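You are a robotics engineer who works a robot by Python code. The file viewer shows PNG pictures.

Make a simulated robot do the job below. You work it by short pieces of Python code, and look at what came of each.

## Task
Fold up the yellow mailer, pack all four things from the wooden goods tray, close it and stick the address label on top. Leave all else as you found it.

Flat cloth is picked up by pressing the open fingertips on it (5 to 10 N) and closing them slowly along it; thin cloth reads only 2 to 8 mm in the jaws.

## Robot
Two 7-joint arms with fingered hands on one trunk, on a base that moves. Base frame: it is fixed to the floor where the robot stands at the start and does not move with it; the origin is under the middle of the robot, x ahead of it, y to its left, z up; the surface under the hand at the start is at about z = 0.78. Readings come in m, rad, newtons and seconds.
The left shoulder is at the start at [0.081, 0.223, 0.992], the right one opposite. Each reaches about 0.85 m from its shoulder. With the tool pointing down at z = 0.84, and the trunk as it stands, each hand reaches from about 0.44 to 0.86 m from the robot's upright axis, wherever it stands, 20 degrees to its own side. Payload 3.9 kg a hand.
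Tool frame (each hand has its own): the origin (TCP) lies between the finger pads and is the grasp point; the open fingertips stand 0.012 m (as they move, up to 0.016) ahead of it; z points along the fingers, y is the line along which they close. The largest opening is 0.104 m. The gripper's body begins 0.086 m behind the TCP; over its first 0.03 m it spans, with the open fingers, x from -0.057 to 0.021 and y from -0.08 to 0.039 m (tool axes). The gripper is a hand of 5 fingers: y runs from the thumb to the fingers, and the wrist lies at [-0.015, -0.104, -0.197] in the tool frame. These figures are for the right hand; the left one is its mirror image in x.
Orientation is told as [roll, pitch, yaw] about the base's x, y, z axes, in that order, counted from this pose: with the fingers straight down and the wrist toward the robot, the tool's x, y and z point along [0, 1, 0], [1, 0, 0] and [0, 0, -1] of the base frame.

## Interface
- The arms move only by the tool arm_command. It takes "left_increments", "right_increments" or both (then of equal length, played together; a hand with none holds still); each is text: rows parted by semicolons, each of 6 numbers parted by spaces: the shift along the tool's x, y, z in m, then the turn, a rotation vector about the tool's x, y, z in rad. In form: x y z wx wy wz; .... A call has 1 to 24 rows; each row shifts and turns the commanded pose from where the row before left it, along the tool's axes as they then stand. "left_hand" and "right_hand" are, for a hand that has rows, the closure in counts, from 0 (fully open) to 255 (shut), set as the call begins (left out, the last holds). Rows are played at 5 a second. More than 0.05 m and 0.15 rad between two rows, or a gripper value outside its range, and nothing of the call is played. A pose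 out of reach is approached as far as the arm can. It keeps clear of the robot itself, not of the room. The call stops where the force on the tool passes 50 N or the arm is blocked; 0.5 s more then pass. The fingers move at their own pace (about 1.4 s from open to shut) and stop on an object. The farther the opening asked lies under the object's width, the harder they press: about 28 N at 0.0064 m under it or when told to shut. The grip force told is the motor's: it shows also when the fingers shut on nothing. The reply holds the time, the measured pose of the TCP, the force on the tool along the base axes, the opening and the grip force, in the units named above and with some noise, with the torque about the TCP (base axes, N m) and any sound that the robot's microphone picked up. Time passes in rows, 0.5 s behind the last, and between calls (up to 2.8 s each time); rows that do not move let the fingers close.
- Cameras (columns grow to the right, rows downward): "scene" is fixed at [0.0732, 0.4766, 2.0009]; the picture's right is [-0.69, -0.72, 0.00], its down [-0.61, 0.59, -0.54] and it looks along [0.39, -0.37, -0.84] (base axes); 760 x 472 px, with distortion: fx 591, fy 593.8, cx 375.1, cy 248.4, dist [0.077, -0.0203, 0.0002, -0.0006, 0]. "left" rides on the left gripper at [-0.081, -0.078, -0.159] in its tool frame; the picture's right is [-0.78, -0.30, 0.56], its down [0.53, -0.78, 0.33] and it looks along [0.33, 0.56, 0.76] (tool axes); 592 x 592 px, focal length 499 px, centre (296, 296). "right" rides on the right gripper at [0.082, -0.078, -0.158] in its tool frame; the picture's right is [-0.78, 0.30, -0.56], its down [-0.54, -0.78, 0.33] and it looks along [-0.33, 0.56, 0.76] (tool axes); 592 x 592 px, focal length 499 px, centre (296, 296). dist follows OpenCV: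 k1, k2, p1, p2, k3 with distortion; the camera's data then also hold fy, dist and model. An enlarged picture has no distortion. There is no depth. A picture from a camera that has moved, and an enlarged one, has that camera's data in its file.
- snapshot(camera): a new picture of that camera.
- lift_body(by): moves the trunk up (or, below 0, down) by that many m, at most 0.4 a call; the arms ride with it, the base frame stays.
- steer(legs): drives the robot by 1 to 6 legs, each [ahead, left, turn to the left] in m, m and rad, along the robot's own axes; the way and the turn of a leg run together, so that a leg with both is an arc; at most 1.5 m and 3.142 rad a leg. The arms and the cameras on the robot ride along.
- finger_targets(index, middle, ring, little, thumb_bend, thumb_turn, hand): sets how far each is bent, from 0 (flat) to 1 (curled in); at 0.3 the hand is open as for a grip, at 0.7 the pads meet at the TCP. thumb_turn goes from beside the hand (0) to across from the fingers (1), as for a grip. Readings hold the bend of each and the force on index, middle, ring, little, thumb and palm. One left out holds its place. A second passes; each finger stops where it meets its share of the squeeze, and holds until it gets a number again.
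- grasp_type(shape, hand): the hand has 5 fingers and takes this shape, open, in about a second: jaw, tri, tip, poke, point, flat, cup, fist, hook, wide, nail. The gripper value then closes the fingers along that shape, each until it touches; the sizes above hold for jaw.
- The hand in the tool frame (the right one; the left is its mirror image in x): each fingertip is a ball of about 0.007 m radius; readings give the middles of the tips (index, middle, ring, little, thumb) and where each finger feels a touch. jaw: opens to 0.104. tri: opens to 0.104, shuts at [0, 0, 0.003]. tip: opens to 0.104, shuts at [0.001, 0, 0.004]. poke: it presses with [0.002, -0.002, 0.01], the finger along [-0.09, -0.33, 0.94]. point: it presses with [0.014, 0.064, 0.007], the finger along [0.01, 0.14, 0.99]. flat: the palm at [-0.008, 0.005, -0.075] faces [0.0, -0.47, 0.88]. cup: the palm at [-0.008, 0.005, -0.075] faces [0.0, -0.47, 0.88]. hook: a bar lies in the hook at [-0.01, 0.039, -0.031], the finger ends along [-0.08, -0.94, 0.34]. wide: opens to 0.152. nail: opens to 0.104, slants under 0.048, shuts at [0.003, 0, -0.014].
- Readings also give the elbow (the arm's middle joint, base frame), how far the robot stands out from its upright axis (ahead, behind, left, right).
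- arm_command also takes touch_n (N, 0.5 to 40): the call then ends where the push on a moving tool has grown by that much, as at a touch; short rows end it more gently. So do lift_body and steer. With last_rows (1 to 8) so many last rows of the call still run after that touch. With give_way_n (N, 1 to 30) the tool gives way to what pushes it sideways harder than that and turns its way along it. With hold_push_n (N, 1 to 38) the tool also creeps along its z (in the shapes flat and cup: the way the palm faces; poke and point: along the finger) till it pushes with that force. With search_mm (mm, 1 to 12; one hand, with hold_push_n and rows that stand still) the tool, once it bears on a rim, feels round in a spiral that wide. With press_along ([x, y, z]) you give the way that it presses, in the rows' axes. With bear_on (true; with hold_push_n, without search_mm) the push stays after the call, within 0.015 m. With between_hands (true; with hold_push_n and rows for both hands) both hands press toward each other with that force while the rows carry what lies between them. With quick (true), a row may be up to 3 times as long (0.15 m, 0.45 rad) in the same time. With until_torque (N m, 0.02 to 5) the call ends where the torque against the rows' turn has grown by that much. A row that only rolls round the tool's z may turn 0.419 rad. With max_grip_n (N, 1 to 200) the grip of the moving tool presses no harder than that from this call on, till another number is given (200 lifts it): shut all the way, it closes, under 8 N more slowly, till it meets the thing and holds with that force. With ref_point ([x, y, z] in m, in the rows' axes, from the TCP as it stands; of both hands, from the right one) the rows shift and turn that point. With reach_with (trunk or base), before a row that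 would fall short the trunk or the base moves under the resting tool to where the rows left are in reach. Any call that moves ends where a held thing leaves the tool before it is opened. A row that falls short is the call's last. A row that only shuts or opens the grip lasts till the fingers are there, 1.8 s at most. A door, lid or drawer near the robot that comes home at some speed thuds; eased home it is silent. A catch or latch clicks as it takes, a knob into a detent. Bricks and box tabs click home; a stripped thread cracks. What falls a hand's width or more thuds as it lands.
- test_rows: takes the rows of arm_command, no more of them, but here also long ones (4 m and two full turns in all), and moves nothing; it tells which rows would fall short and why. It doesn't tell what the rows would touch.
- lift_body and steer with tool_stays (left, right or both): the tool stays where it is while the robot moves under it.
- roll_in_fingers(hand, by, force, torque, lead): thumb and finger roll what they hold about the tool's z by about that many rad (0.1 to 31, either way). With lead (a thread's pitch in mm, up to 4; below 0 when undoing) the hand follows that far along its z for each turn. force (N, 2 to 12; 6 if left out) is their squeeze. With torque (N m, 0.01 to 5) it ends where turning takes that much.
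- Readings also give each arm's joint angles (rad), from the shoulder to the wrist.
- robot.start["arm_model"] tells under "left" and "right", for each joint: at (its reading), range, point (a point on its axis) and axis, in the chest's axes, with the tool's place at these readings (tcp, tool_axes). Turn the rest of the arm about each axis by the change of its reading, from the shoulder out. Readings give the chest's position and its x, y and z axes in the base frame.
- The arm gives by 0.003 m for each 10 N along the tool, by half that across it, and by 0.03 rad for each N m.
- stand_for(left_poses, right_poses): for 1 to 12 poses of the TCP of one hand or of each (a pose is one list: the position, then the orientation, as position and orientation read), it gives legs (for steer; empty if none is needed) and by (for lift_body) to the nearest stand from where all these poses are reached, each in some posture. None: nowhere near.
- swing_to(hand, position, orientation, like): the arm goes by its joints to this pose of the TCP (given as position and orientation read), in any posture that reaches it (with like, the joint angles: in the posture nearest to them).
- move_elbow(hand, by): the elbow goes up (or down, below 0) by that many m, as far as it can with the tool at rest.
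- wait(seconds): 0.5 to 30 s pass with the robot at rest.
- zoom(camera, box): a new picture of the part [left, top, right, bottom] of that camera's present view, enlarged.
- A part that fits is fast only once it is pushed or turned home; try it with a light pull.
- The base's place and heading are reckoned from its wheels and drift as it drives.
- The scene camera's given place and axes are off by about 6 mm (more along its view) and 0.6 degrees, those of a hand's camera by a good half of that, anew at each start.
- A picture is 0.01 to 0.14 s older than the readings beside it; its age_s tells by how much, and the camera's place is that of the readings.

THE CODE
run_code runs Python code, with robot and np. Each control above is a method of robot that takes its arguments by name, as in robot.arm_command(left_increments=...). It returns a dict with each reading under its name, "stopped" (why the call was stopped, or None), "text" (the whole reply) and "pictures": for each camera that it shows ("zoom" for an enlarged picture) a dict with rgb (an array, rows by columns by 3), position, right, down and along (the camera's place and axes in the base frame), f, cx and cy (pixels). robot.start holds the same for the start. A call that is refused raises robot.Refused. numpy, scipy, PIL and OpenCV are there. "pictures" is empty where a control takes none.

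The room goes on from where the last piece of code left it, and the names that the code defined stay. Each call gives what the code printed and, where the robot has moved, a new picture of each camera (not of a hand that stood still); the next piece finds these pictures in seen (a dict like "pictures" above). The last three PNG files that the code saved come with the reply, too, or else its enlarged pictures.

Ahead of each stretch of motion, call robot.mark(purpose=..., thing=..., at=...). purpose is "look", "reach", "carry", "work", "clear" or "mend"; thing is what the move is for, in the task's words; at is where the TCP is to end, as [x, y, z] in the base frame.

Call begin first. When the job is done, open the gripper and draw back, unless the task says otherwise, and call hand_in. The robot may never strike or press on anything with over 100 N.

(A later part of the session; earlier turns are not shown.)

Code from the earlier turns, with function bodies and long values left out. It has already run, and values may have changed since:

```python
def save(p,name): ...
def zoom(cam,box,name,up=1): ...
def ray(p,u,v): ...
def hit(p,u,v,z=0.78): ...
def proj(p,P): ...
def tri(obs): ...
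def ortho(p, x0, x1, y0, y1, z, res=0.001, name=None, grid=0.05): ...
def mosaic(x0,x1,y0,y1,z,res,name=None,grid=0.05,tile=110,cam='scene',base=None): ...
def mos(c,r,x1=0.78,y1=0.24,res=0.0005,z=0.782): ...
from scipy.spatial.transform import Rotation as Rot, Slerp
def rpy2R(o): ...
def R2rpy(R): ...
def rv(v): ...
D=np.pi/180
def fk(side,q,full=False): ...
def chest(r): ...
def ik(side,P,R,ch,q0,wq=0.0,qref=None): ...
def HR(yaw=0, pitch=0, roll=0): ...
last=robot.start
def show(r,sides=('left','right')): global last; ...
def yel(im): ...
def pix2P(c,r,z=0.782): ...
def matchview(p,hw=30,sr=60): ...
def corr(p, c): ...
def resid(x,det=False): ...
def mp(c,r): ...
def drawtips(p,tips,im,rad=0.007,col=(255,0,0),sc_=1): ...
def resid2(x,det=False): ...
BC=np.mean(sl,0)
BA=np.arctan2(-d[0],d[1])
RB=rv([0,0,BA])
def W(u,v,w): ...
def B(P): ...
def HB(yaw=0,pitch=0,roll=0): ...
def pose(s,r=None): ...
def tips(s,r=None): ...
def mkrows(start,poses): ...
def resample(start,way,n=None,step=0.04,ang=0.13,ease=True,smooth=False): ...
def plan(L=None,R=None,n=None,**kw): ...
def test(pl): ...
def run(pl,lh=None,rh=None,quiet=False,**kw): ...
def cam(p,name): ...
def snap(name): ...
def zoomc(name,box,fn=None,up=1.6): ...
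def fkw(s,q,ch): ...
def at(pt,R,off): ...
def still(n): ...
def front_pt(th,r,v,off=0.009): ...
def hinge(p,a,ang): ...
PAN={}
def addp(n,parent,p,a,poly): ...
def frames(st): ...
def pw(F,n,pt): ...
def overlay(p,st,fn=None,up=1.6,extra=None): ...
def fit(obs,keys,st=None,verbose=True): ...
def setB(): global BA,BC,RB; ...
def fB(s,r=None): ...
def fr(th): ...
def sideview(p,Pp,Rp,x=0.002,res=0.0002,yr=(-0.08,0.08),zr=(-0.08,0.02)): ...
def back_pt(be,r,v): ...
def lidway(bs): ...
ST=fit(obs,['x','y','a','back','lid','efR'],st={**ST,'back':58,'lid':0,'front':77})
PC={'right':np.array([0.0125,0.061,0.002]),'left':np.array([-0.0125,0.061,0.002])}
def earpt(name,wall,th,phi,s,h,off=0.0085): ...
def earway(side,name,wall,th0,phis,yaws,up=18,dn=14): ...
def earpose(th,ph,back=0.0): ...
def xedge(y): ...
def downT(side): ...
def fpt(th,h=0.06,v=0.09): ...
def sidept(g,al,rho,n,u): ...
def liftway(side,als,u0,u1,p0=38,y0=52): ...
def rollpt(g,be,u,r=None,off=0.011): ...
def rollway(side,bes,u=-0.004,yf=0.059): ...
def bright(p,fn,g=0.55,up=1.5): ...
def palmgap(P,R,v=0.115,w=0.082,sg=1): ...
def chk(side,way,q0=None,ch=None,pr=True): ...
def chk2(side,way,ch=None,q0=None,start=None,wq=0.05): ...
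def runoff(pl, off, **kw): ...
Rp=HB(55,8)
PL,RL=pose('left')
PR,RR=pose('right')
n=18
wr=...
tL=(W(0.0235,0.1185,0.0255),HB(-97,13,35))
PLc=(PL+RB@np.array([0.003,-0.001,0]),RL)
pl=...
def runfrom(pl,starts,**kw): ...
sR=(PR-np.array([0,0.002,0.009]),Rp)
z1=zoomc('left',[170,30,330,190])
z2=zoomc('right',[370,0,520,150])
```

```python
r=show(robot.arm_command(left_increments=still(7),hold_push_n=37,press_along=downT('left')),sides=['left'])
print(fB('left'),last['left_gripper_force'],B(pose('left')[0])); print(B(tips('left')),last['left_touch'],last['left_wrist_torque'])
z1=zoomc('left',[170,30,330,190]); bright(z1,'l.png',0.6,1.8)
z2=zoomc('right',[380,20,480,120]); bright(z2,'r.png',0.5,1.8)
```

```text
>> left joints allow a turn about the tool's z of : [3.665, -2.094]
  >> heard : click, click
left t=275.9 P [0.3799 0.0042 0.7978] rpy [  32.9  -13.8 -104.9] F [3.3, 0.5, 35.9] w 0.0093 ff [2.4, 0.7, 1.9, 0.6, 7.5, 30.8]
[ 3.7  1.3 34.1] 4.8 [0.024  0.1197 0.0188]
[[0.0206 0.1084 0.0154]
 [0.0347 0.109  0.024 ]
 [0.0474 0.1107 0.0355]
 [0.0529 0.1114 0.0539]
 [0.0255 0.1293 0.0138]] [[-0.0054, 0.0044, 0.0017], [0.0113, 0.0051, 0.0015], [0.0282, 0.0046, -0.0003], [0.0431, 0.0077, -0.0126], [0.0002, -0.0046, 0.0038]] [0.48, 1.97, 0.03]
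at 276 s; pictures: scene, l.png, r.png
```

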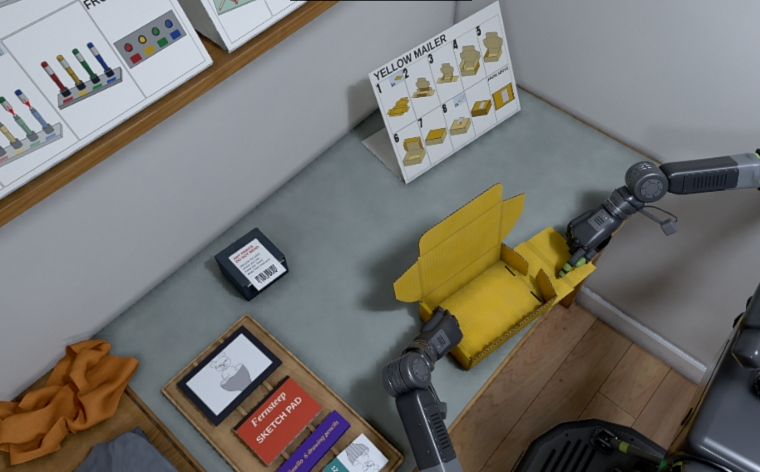

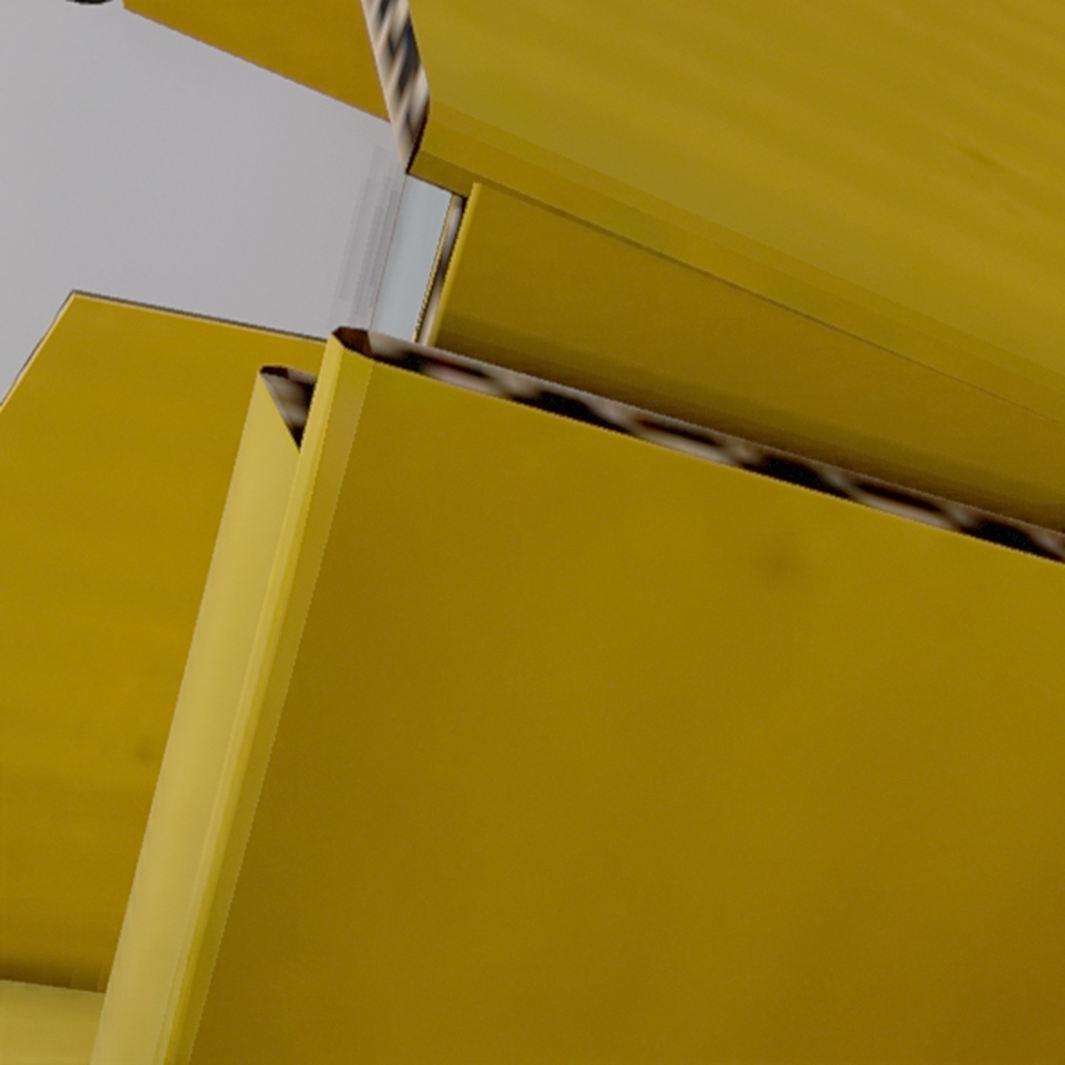

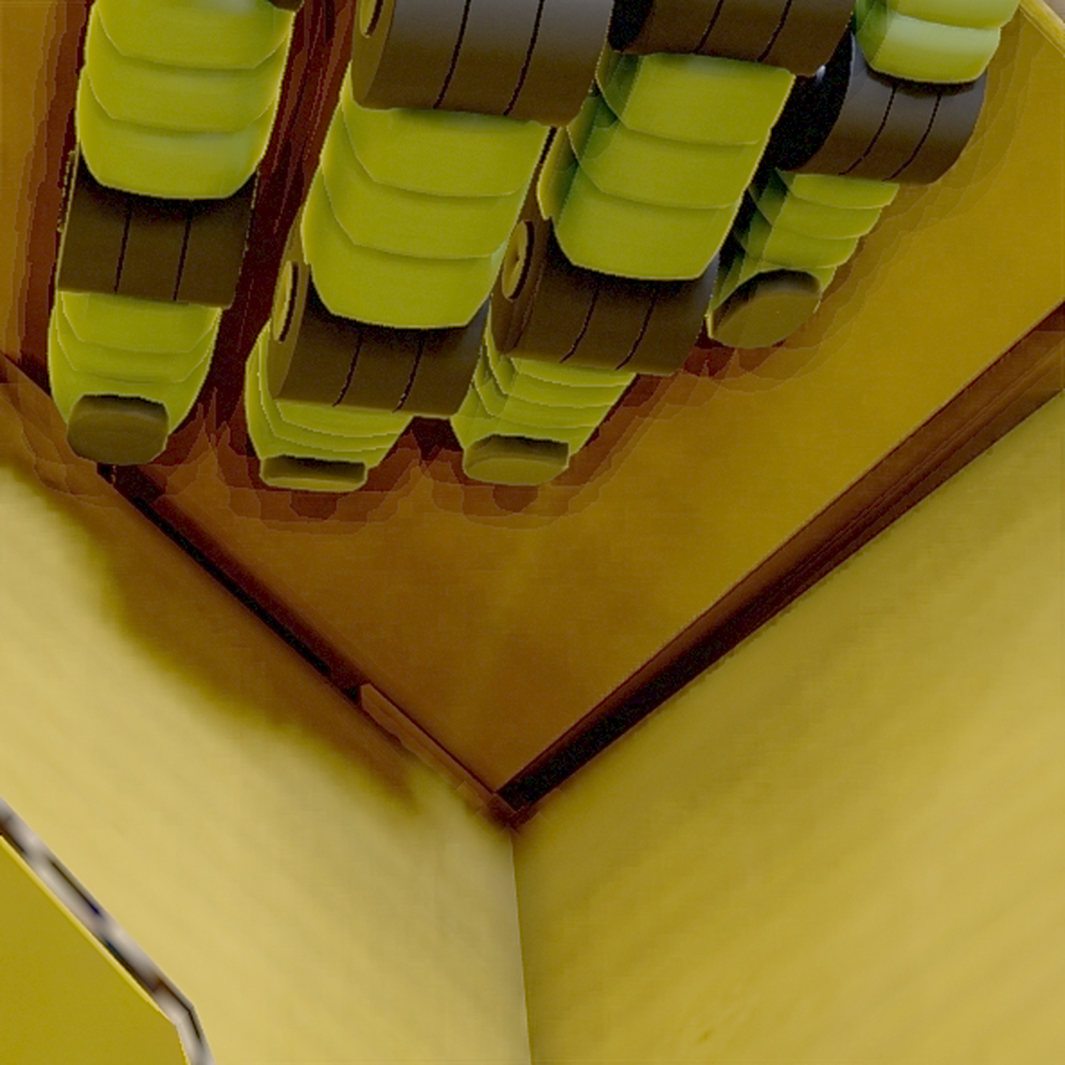

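```python
robot.mark(purpose='work',thing='yellow mailer: hold it down by its finished left wall',at=[float(x) for x in pose('left')[0]])
r=show(robot.arm_command(left_increments=still(6),hold_push_n=10,press_along=downT('left'),bear_on=True,max_grip_n=15),sides=['left'])
print(fB('left'),last['left_gripper_force'],B(pose('left')[0]))
pr_=snap('right'); bright(pr_,'r.png',0.8,1.8); pl_=snap('left'); bright(pl_,'l.png',0.7,1.8); pz=zoomc('scene',[380,170,620,380],'s.png')
```

```text
>> left joints allow a turn about the tool's z of : [3.665, -2.094]
left t=277.4 P [0.3806 0.0039 0.7992] rpy [  33.5  -13.2 -105.5] F [2.1, 1.4, 9.1] w 0.0071 ff [6.6, 2.8, 2.7, 1.4, 14.1, 12.4]
[ 3.8  1.3 15.2] 15.0 [0.0247 0.1195 0.0202]
at 277 s; pictures: scene, r.png, l.png, s.png
```

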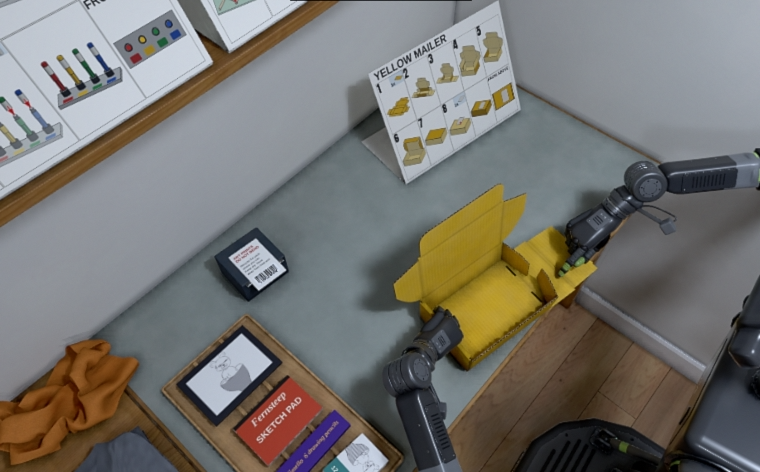

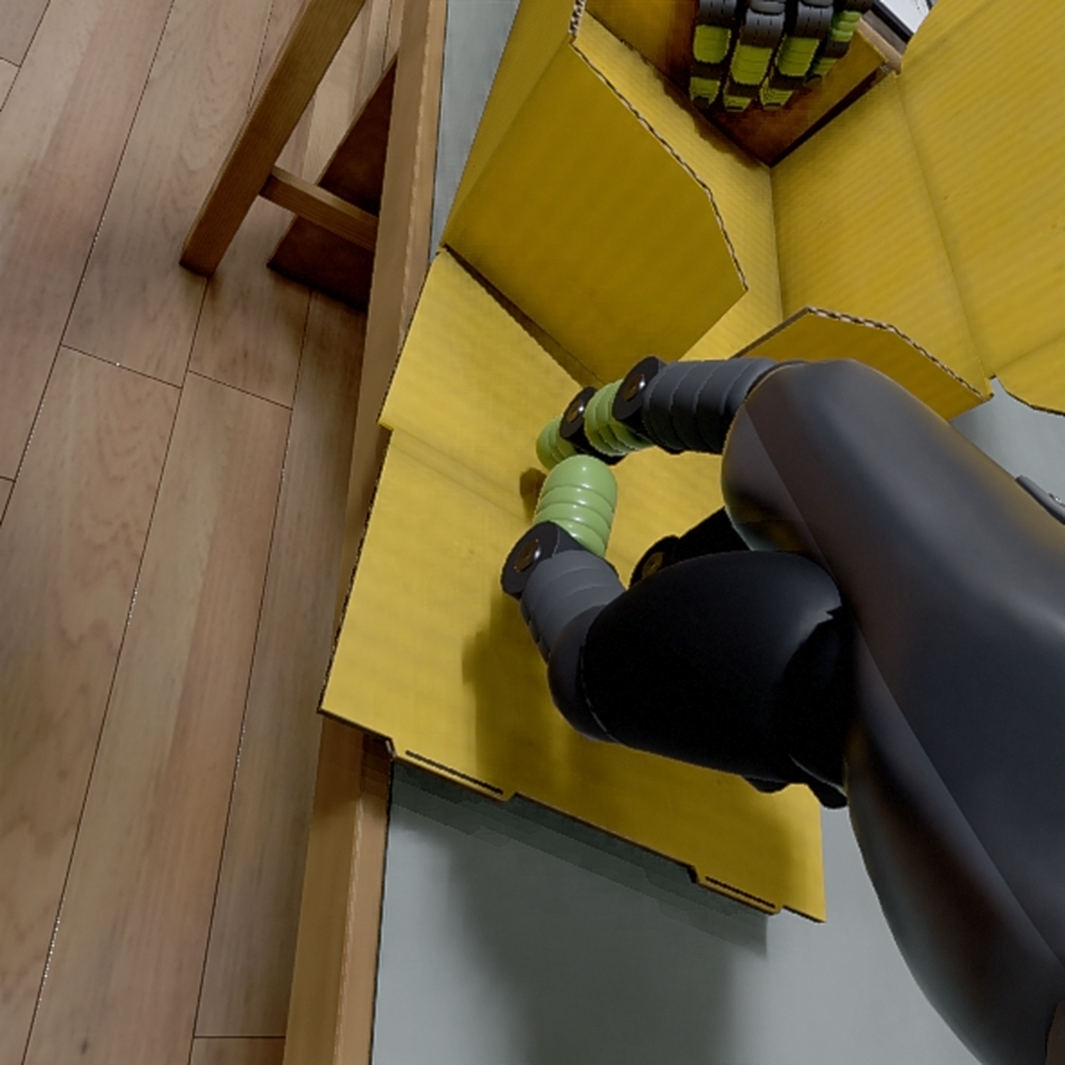

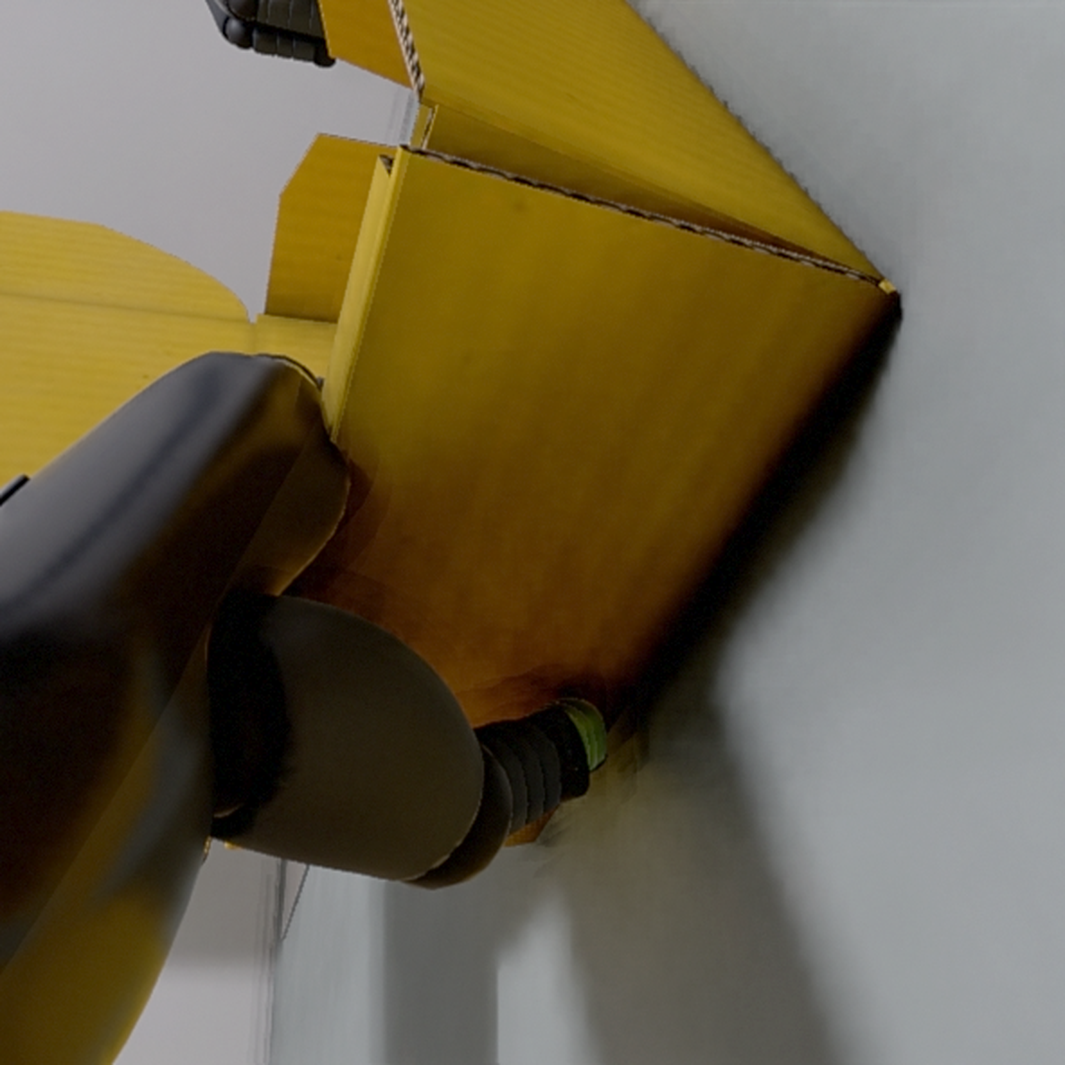

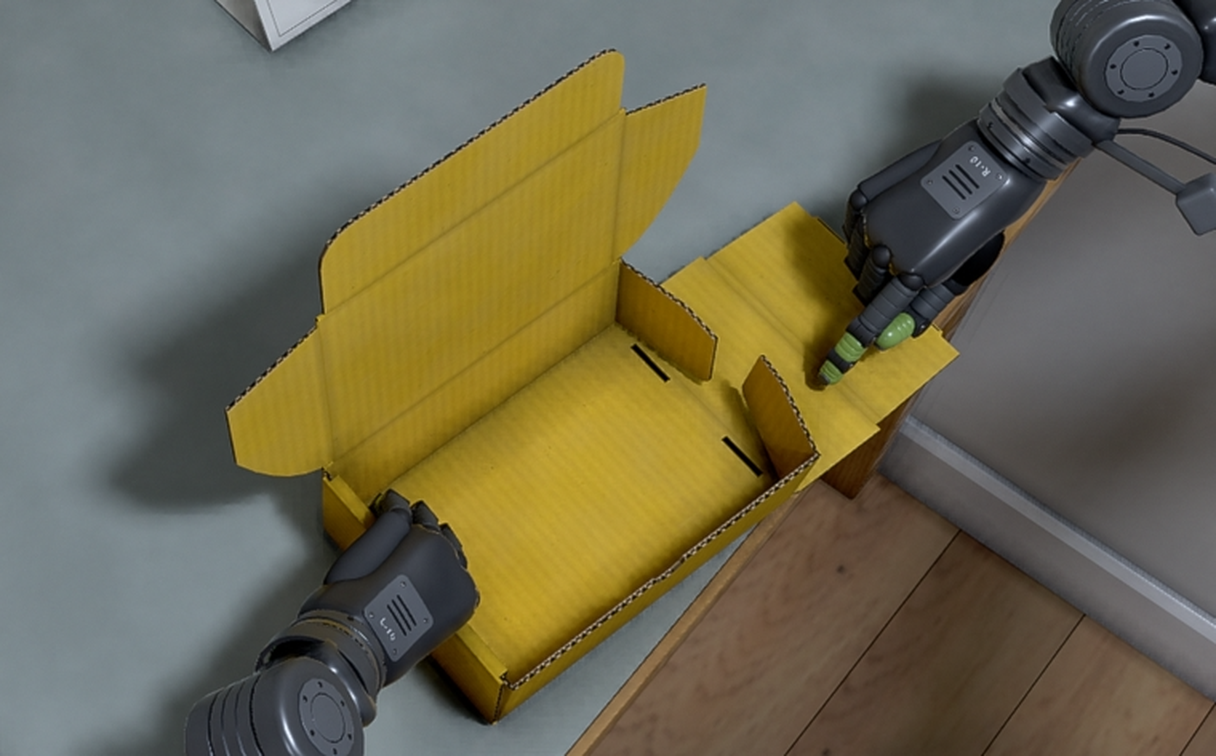

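```python
U=1.8; Z=1.6
obs=[(pl_,'sideL',(-0.0803,0.195,0.0),(405/U,150/U)),(pl_,'sideL',(-0.0803,0.1215,0.0),(888/U,294/U)),(pl_,'front',(-0.152,0.118,0.0),(424/U,90/U)),(pl_,'back',(0.153,-0.118),(260/U,316/U)),
     (pr_,'innerR',(-0.0733,-0.2723),(320/U,709/U)),(pr_,'innerR',(0.0733,-0.2723),(826/U,919/U)),(pr_,'sideR',(-0.0803,-0.195),(379/U,423/U)),(pr_,'sideR',(-0.0803,-0.121),(441/U,250/U)),(pr_,'front',(-0.152,-0.118,0.0),(570/U,33/U)),
     (pr_,'efR',(-0.1345,-0.1926,0),(746/U,290/U)),(pr_,'ebR',(0.1345,-0.1926,0),(806/U,309/U)),(pr_,'back',(0.153,0.118),(898/U,74/U)),(pr_,'back',(0.153,-0.118),(992/U,392/U))]
st=fit(obs,['x','y','a','front','back','tv','tu','z','efR','ebR','sideR'],{**ST,'stripL':80,'innerL':100,'sideL':90})
F=frames(st); print(pw(F,'floor',PAN['floor']['poly'])); print(pw(F,'innerR',[(-0.0733,-0.2723),(0.0733,-0.2723)]))
ST.update(st); setB()
c=pw(F,'innerR',(-0.0733,-0.2723)); print('overhang',xedge(c[1])-c[0])
e=[hit(pr_,u/U,v/U,0.778) for u,v in ((283,1060),(318,740),(372,260),(398,20))]; print(e,[xedge(p[1]) for p in e])
overlay(pz,st,'s.png')
```

```text
{'x': 0.3393, 'y': -0.1093, 'a': -8.6663, 'front': 85.561, 'back': 85.2686, 'tv': -0.3147, 'tu': -3.9642, 'z': 0.7877, 'efR': 73.0098, 'ebR': 83.5199, 'sideR': 0.3849} res mm [-1.4  0.5  1.  -0.1  1.1  0.2 -1.  -0.1  0.4 -0.3 -0.6  0.8  0.7 -0.9 -0.8  0.2 -0.   0.3  0.2  0.1 -0.   0.  -0.4 -1.   0.3  1.6]
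[[ 0.2422 -0.2155  0.7971]
 [ 0.2783  0.0212  0.7805]
 [ 0.4365 -0.0029  0.7814]
 [ 0.4003 -0.2395  0.798 ]]
[[ 0.2259 -0.3666  0.8087]
 [ 0.3708 -0.3887  0.8095]]
overhang 0.026333624061023908
[array([ 0.2423, -0.4258,  0.778 ]), array([ 0.2382, -0.363 ,  0.778 ]), array([ 0.2288, -0.2126,  0.778 ]), array([ 0.2207, -0.0888,  0.778 ])] [np.float64(0.2556367315693864), np.float64(0.25199178914946774), np.float64(0.24326967852654324), np.float64(0.23608894597932717)]
at 277 s; pictures: s.png
```

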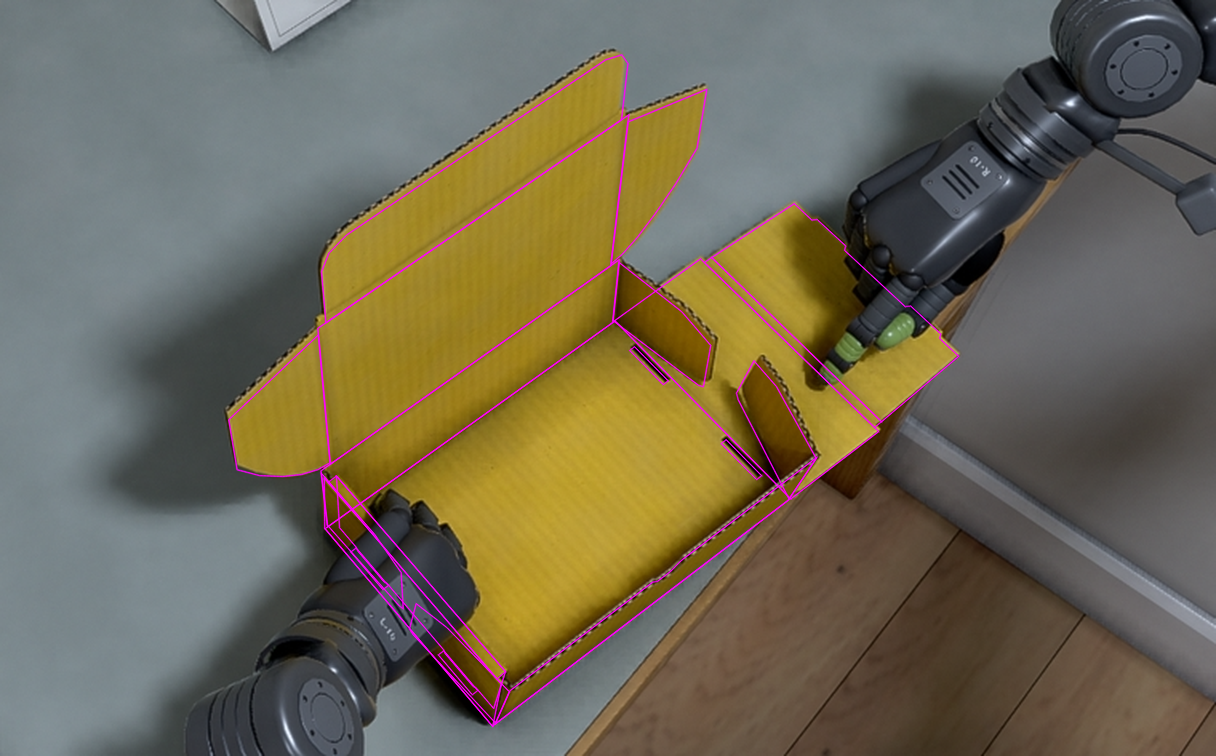

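```python
def setB(tilt=False):
    global BC,RB,BA
    BA=ST['a']*D
    if tilt: M=frames(ST)['floor']; BC=M[:3,3].copy(); RB=M[:3,:3].copy()
    else: BC=np.array([ST['x'],ST['y'],0.779]); RB=rv([0,0,BA])
setB(True)
pc=PC['right']
print(B(tips('right'))[0])
w1=[at((-0.036,-0.15,0.04),HB(85,5),pc),at((-0.037,-0.096,0.04),HB(85,5),pc)]
w2=[at((-0.05,-0.2,0.05),HB(80,12),pc),at((-0.075,-0.295,0.04),HB(62,30),pc),at((-0.08,-0.294,-0.012),HB(52,38),pc),at((-0.064,-0.272,-0.021),HB(52,38),pc)]
w3=liftway('right',[-4,0,10,20,30,45,60,75,88],-0.056,-0.032,38,52)
# clearance of the curled hand from the table
HP=np.array([[0.0142,0.0635,0],[0.013,0.035,-0.025],[0.013,0.011,-0.02],[0.02,-0.02,-0.04],[0.01,-0.045,-0.08],[-0.011,0.03,-0.02],[-0.028,0.028,-0.02],[-0.048,0.025,-0.03],[-0.011,0.005,-0.025],[-0.048,0.0,-0.035],[-0.05,-0.02,-0.09],[-0.015,-0.104,-0.197]])
HRad=np.array([7,8,9,12,15,9,9,9,9,9,12,45])/1000
def tclear(P,R,HP=HP,HRad=HRad):
    Q=HP@R.T+P; dx=xedge(Q[:,1])-Q[:,0]; dz=Q[:,2]-0.779
    d=np.where((dx>0)&(dz>0),np.hypot(dx,dz),np.maximum(dx,dz))-HRad; return round(float(d.min()),4),int(d.argmin())
print([tclear(*w) for w in w2+w3[:4]])
pl=plan(R=w1+w2,n=22); test(pl)
```

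```text
[-0.0371 -0.1902  0.0219]
[(0.0652, 0), (0.0677, 6), (0.0322, 7), (0.0097, 7), (0.0038, 6), (0.011, 6), (0.0351, 6), (0.0593, 8)]
every row is in reach
right fingertips at the last pose, as now bent (base frame): [[0.232, -0.37, 0.785], [0.183, -0.448, 0.794], [0.19, -0.463, 0.798], [0.196, -0.473, 0.801], [0.201, -0.395, 0.788]]
at 277 s; pictures: scene
```

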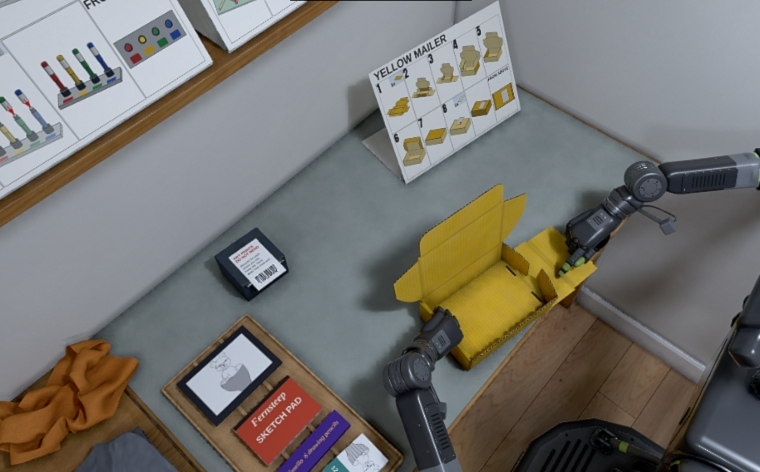

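```python
w2[2]=at((-0.082,-0.294,-0.012),HB(48,38),pc)
robot.mark(purpose='work',thing='right front ear of the yellow mailer: push it back in',at=[float(x) for x in w1[-1][0]])
pl=plan(R=w1,n=6); r=run(pl)
print(fB('left'),fB('right'),last['right_touch'])
if not r.get('stopped'):
    robot.mark(purpose='reach',thing='front corner of the right side panel of the yellow mailer',at=[float(x) for x in w2[2][0]])
    pl=plan(R=w2[:3],smooth=True); r=run(pl)
    print(fB('left'),fB('right'),B(tips('right'))[0])
pr_=snap('right'); overlay(pr_,ST,'r.png',up=1.8); pz=zoomc('scene',[380,170,620,380]); overlay(pz,ST,'s.png')
```

```text
>> right joints allow a turn about the tool's z of : [2.618, -3.142]
right t=279.1 P [ 0.2842 -0.2601  0.833 ] rpy [-0.7 -0.8 76.5] F [0.1, 0.1, 0.0] w 0.0 ff [0.5, 0.0, 0.1, 0.0, 0.0, 0.1]
   right B [-0.0315 -0.1602  0.0345] err mm [-3.1  0.6 -0. ] deg 0.3 q [ 1.76  1.16 -1.72  2.13  1.69 -0.82 -0.3 ] elbow [0.1196, -0.6277, 1.0658]
[ 2.   0.8 10. ] [0.1 0.1 0. ] [[0.0195, 0.067, 0.005], None, None, None, None]
  >> right joints allow a turn about the tool's z of : [0.175, -3.142]
right t=282.3 P [ 0.1839 -0.4334  0.7586] rpy [ -3.6 -35.4  41.5] F [0.4, 0.9, -1.0] w 0.0 ff [0.1, 0.1, 0.0, 0.1, 0.0, 0.0]
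   right B [-0.105  -0.341  -0.0522] err mm [-0.1 -0.4 -1.1] deg 0.2 q [ 2.1   2.4  -2.51  2.26  2.4  -0.41 -1.68] elbow [-0.246, -0.6209, 0.967]
[2.5 0.2 8.4] [ 0.3  1.  -0.9] [-0.0829 -0.2959 -0.0137]
at 282 s; pictures: scene, right, r.png, s.png
```

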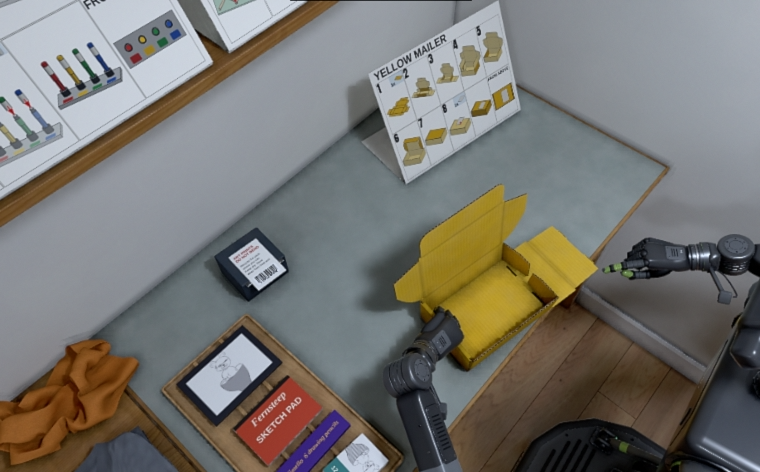

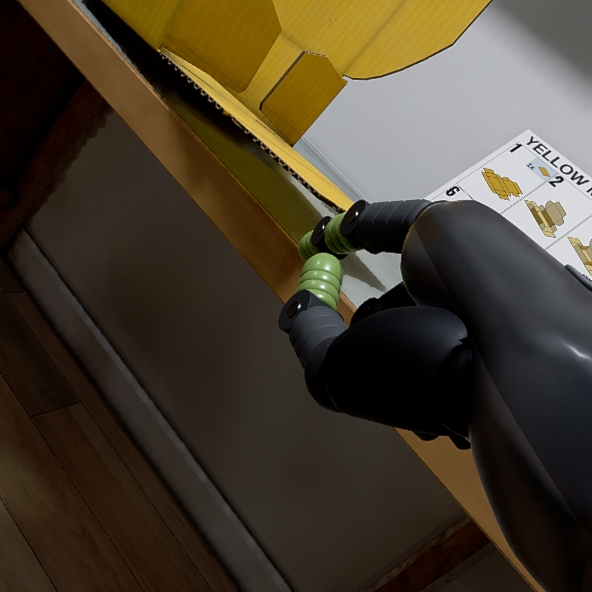

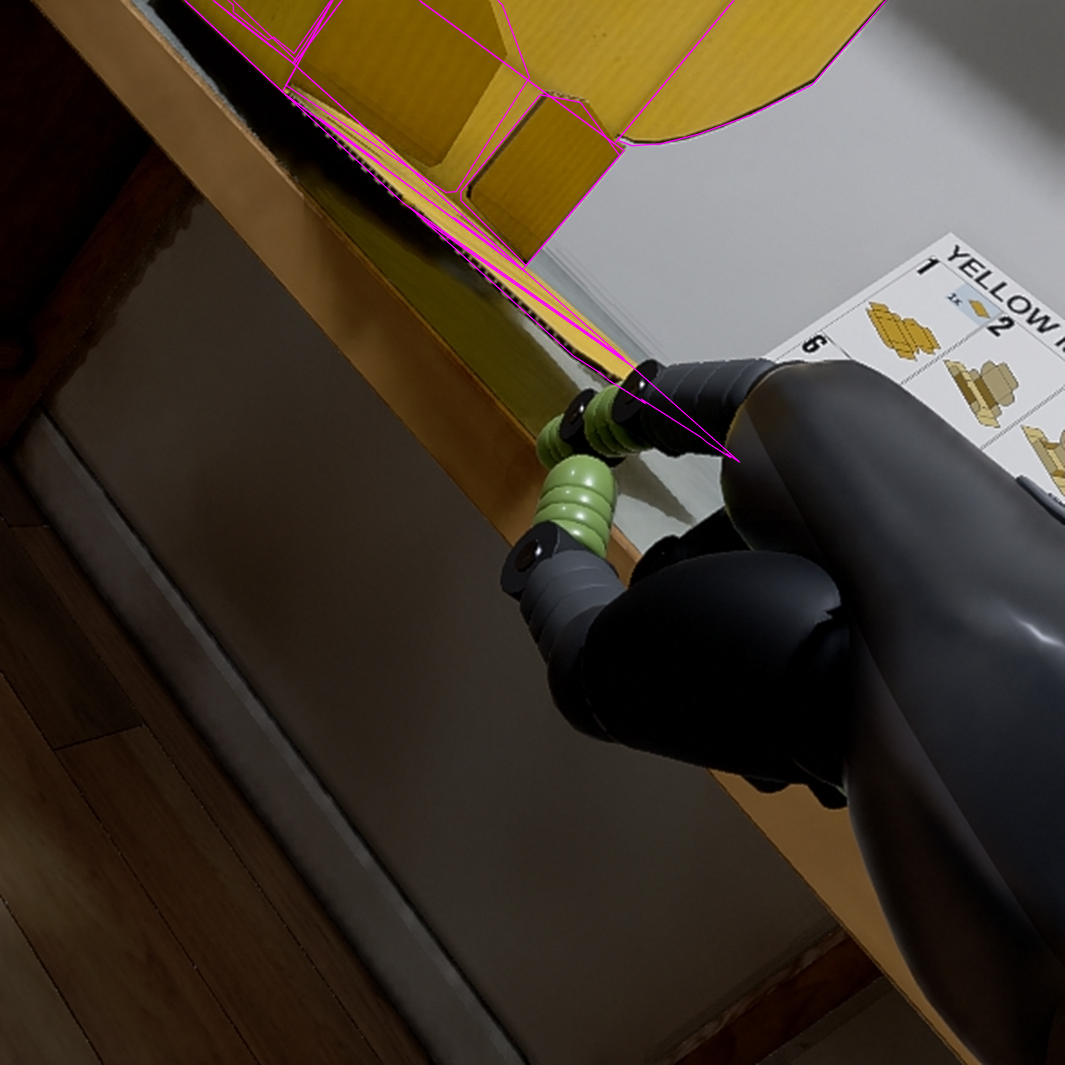

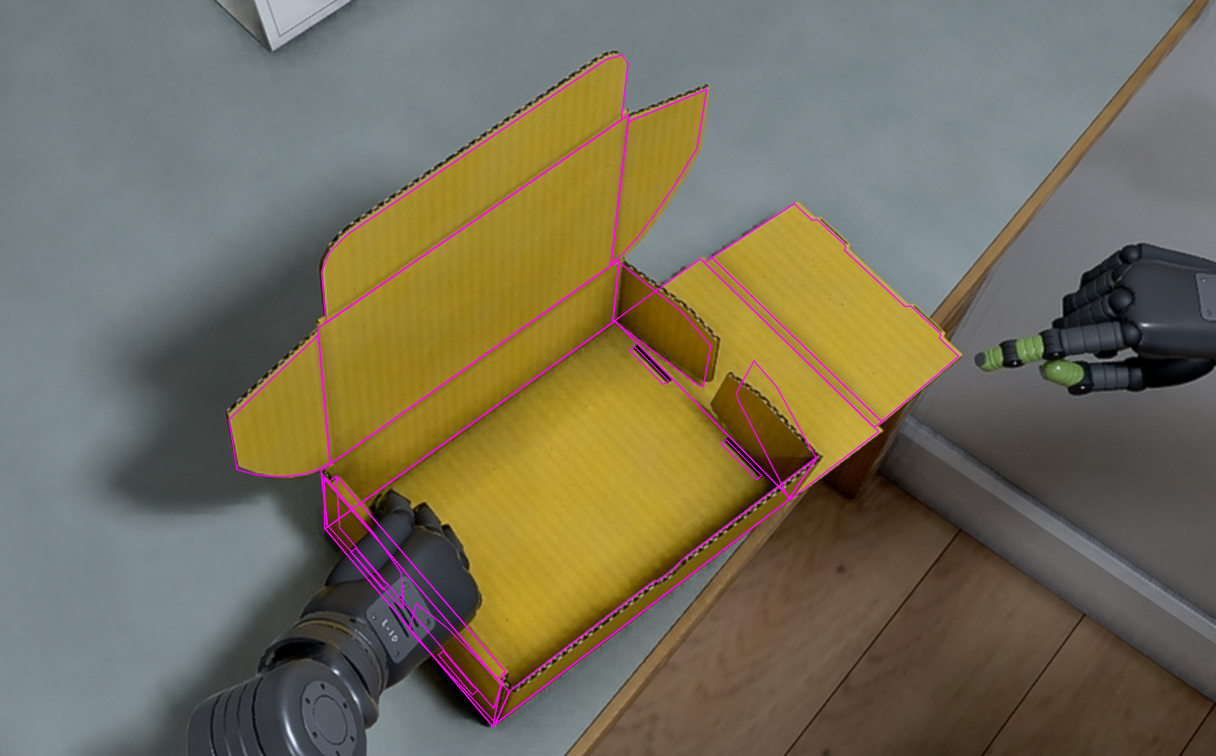

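```python
ST.update(efR=89)
ins=at((-0.064,-0.272,-0.021),HB(48,38),pc)
w3=liftway('right',[-3,0,10,20,30,45,60,75,88],-0.056,-0.032,38,49)
print([tclear(*w) for w in [ins]+w3[:3]])
pl=plan(R=[ins]+w3,n=24); test(pl)
```

```text
[(0.0115, 0), (0.0064, 0), (0.0128, 6), (0.0357, 6)]
right hand would fall short: row 3 (row 3: joint 2, 3 at its end (1 is at the shoulder); short by 0.008 m and 0.0 rad; another posture of the arm reaches the last pose; with reach_with the robot looks for a place from which the rows are in reach)
right fingertips at the last pose, as now bent (base frame): [[0.291, -0.227, 0.938], [0.301, -0.302, 0.989], [0.316, -0.308, 0.995], [0.328, -0.311, 0.999], [0.281, -0.259, 0.961]]
at 282 s; pictures: scene
```

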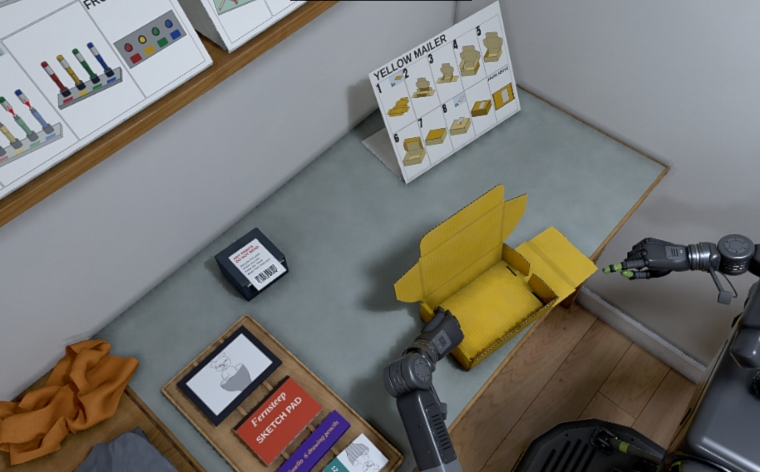

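```python
for y0,p0 in ((52,36),(56,36),(48,34),(54,34),(44,38)):
    ins=at((-0.064,-0.272,-0.02),HB(y0,p0),pc); w3=liftway('right',[-3,0,10,20,30,45,60,75,88],-0.056,-0.032,p0,y0)
    pl=plan(R=[ins]+w3,n=24); r=robot.test_rows(right_increments=mkrows(pose('right'),pl['right']))
    print(y0,p0,[tclear(*w) for w in [ins]+w3[:2]],r['text'].split('\n')[0][:200])
```

```text
52 36 [(0.0115, 7), (0.0064, 6), (0.0122, 6)] every row is in reach
56 36 [(0.0079, 7), (0.0037, 6), (0.0104, 6)] every row is in reach
48 34 [(0.0118, 0), (0.0064, 0), (0.0131, 0)] every row is in reach
54 34 [(0.0108, 7), (0.0061, 6), (0.0126, 6)] every row is in reach
44 38 [(0.0118, 0), (0.0064, 0), (0.0131, 0)] right hand would fall short: row 3 (row 3: joint 2, 3 at its end (1 is at the shoulder); short by 0.017 m and 0.017 rad; another posture of the arm reaches the last pose; with reach_with the robot loo
at 282 s; pictures: scene
```

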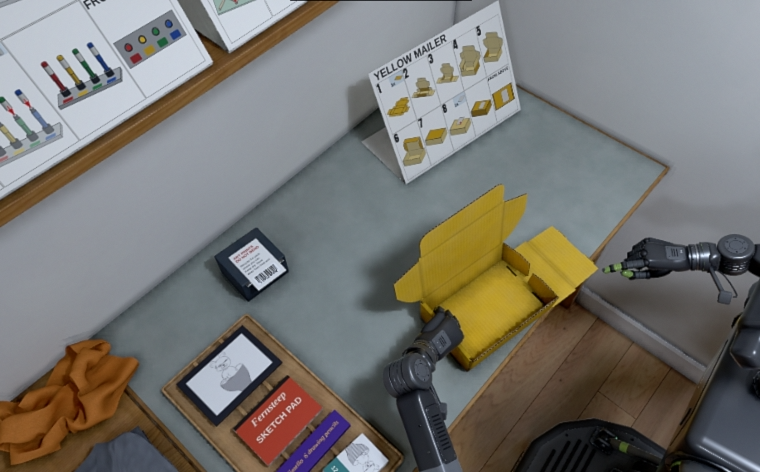

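```python
y0,p0=52,36
ins=at((-0.064,-0.272,-0.02),HB(y0,p0),pc); w3=liftway('right',[-3,0,10,20,32],-0.056,-0.032,p0,y0)
robot.mark(purpose='work',thing='right side wall of the yellow mailer: fold it up',at=[float(x) for x in liftway('right',[88],-0.056,-0.032,p0,y0)[0][0]])
pl=plan(R=[ins]+w3,n=13); r=run(pl)
print(fB('left'),fB('right'),last['right_touch'],last['left_finger forces'])
pr_=snap('right'); overlay(pr_,{**ST,'sideR':32},'r.png',up=1.8); pz=zoomc('scene',[380,170,620,380]); overlay(pz,{**ST,'sideR':32},'s.png')
```

```text
>> right joints allow a turn about the tool's z of : [0.349, -3.142]
right t=285.3 P [ 0.2359 -0.3947  0.8504] rpy [ -2.  -22.3  58.8] F [-0.4, -0.6, -0.7] w 0.0 ff [1.3, 0.1, 0.1, 0.1, 0.0, 0.0]
   right B [-0.0589 -0.3014  0.0423] err mm [0.6 0.8 1.8] deg 0.3 q [ 1.43  1.87 -1.61  2.28  2.36 -0.45 -1.14] elbow [-0.0991, -0.6883, 1.0837]
[1.4 2.7 9.4] [-0.3 -0.6 -0.7] [[0.0157, 0.0643, -0.0294], None, None, None, None] [7.0, 3.4, 1.4, 0.7, 12.6, 12.0]
at 285 s; pictures: scene, right, r.png, s.png
```

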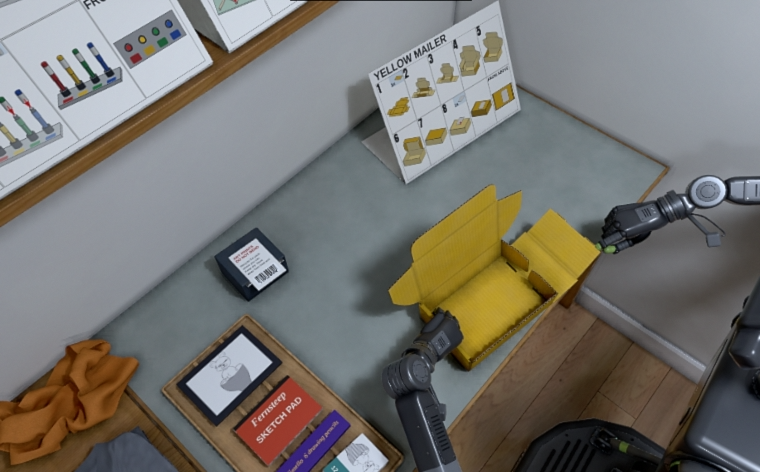

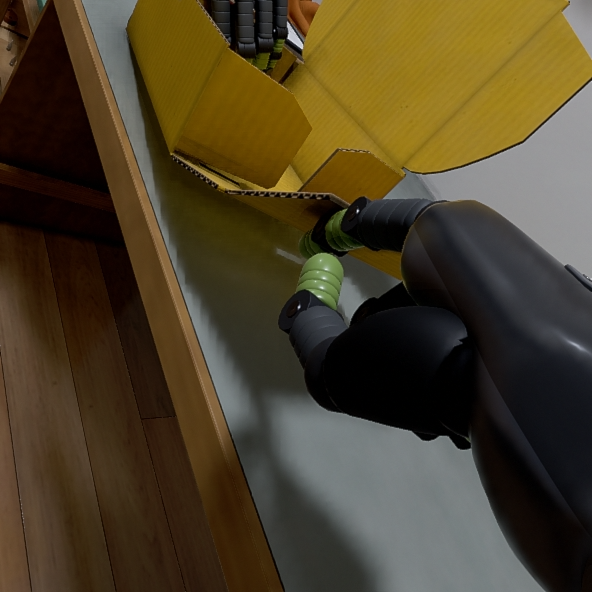

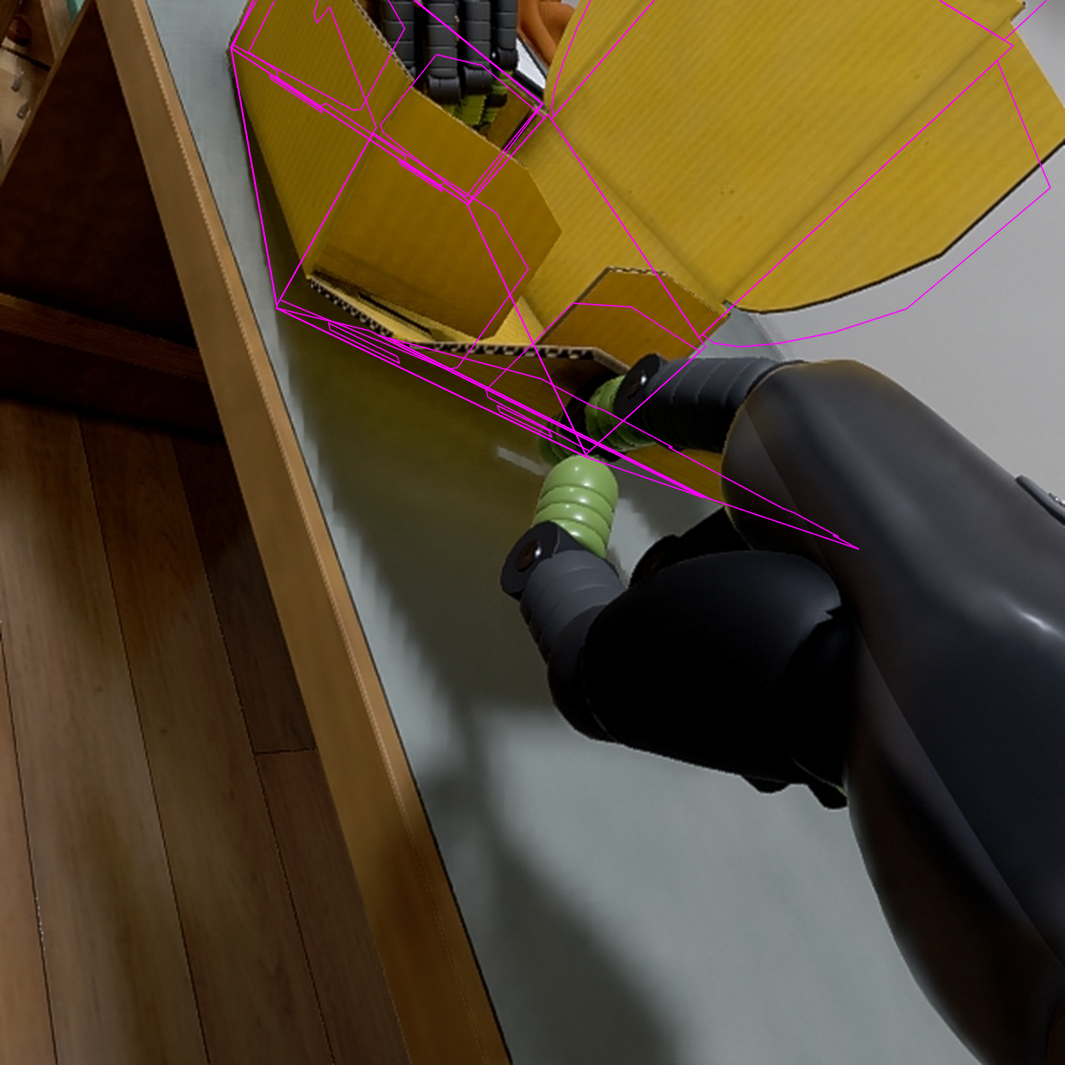

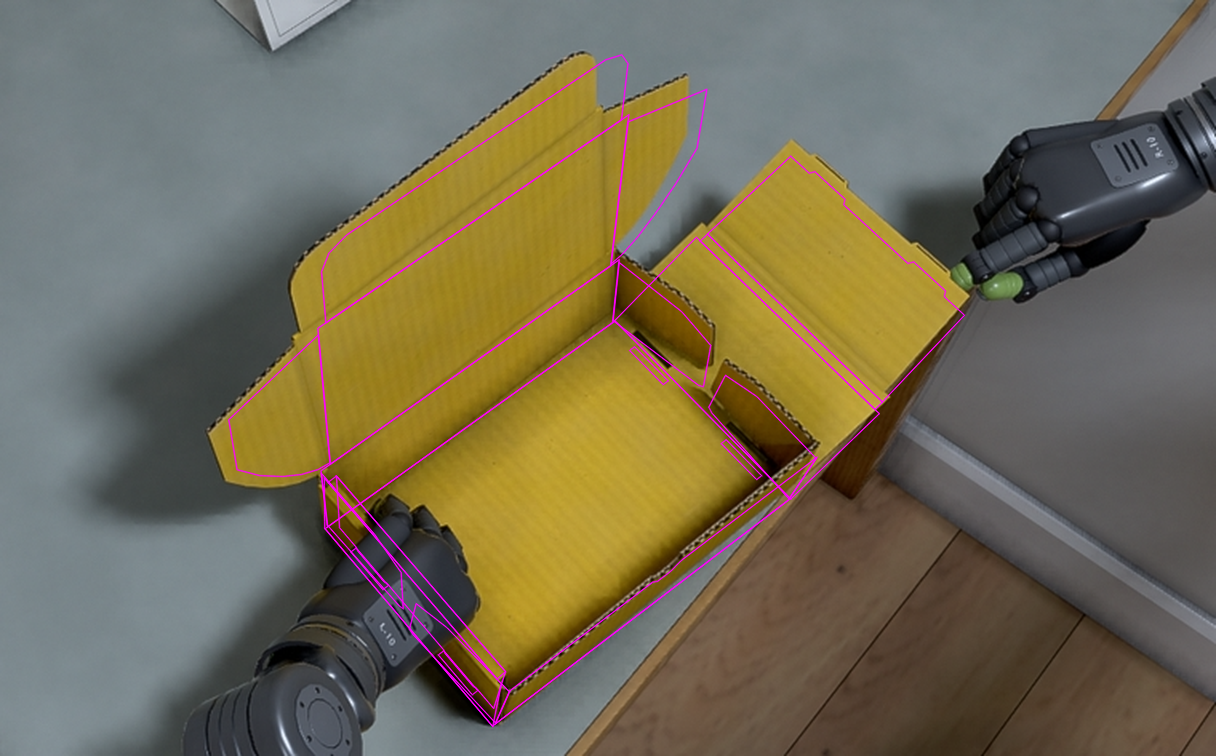

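```python
z2=zoomc('right',[150,60,420,260]); bright(z2,'r.png',0.7,1.8); pz=zoomc('scene',[470,185,620,320],'s.png'); pl_=snap('left'); bright(pl_,'l.png',0.7,1.8)
```

```text
at 285 s; pictures: r.png, s.png, l.png
```

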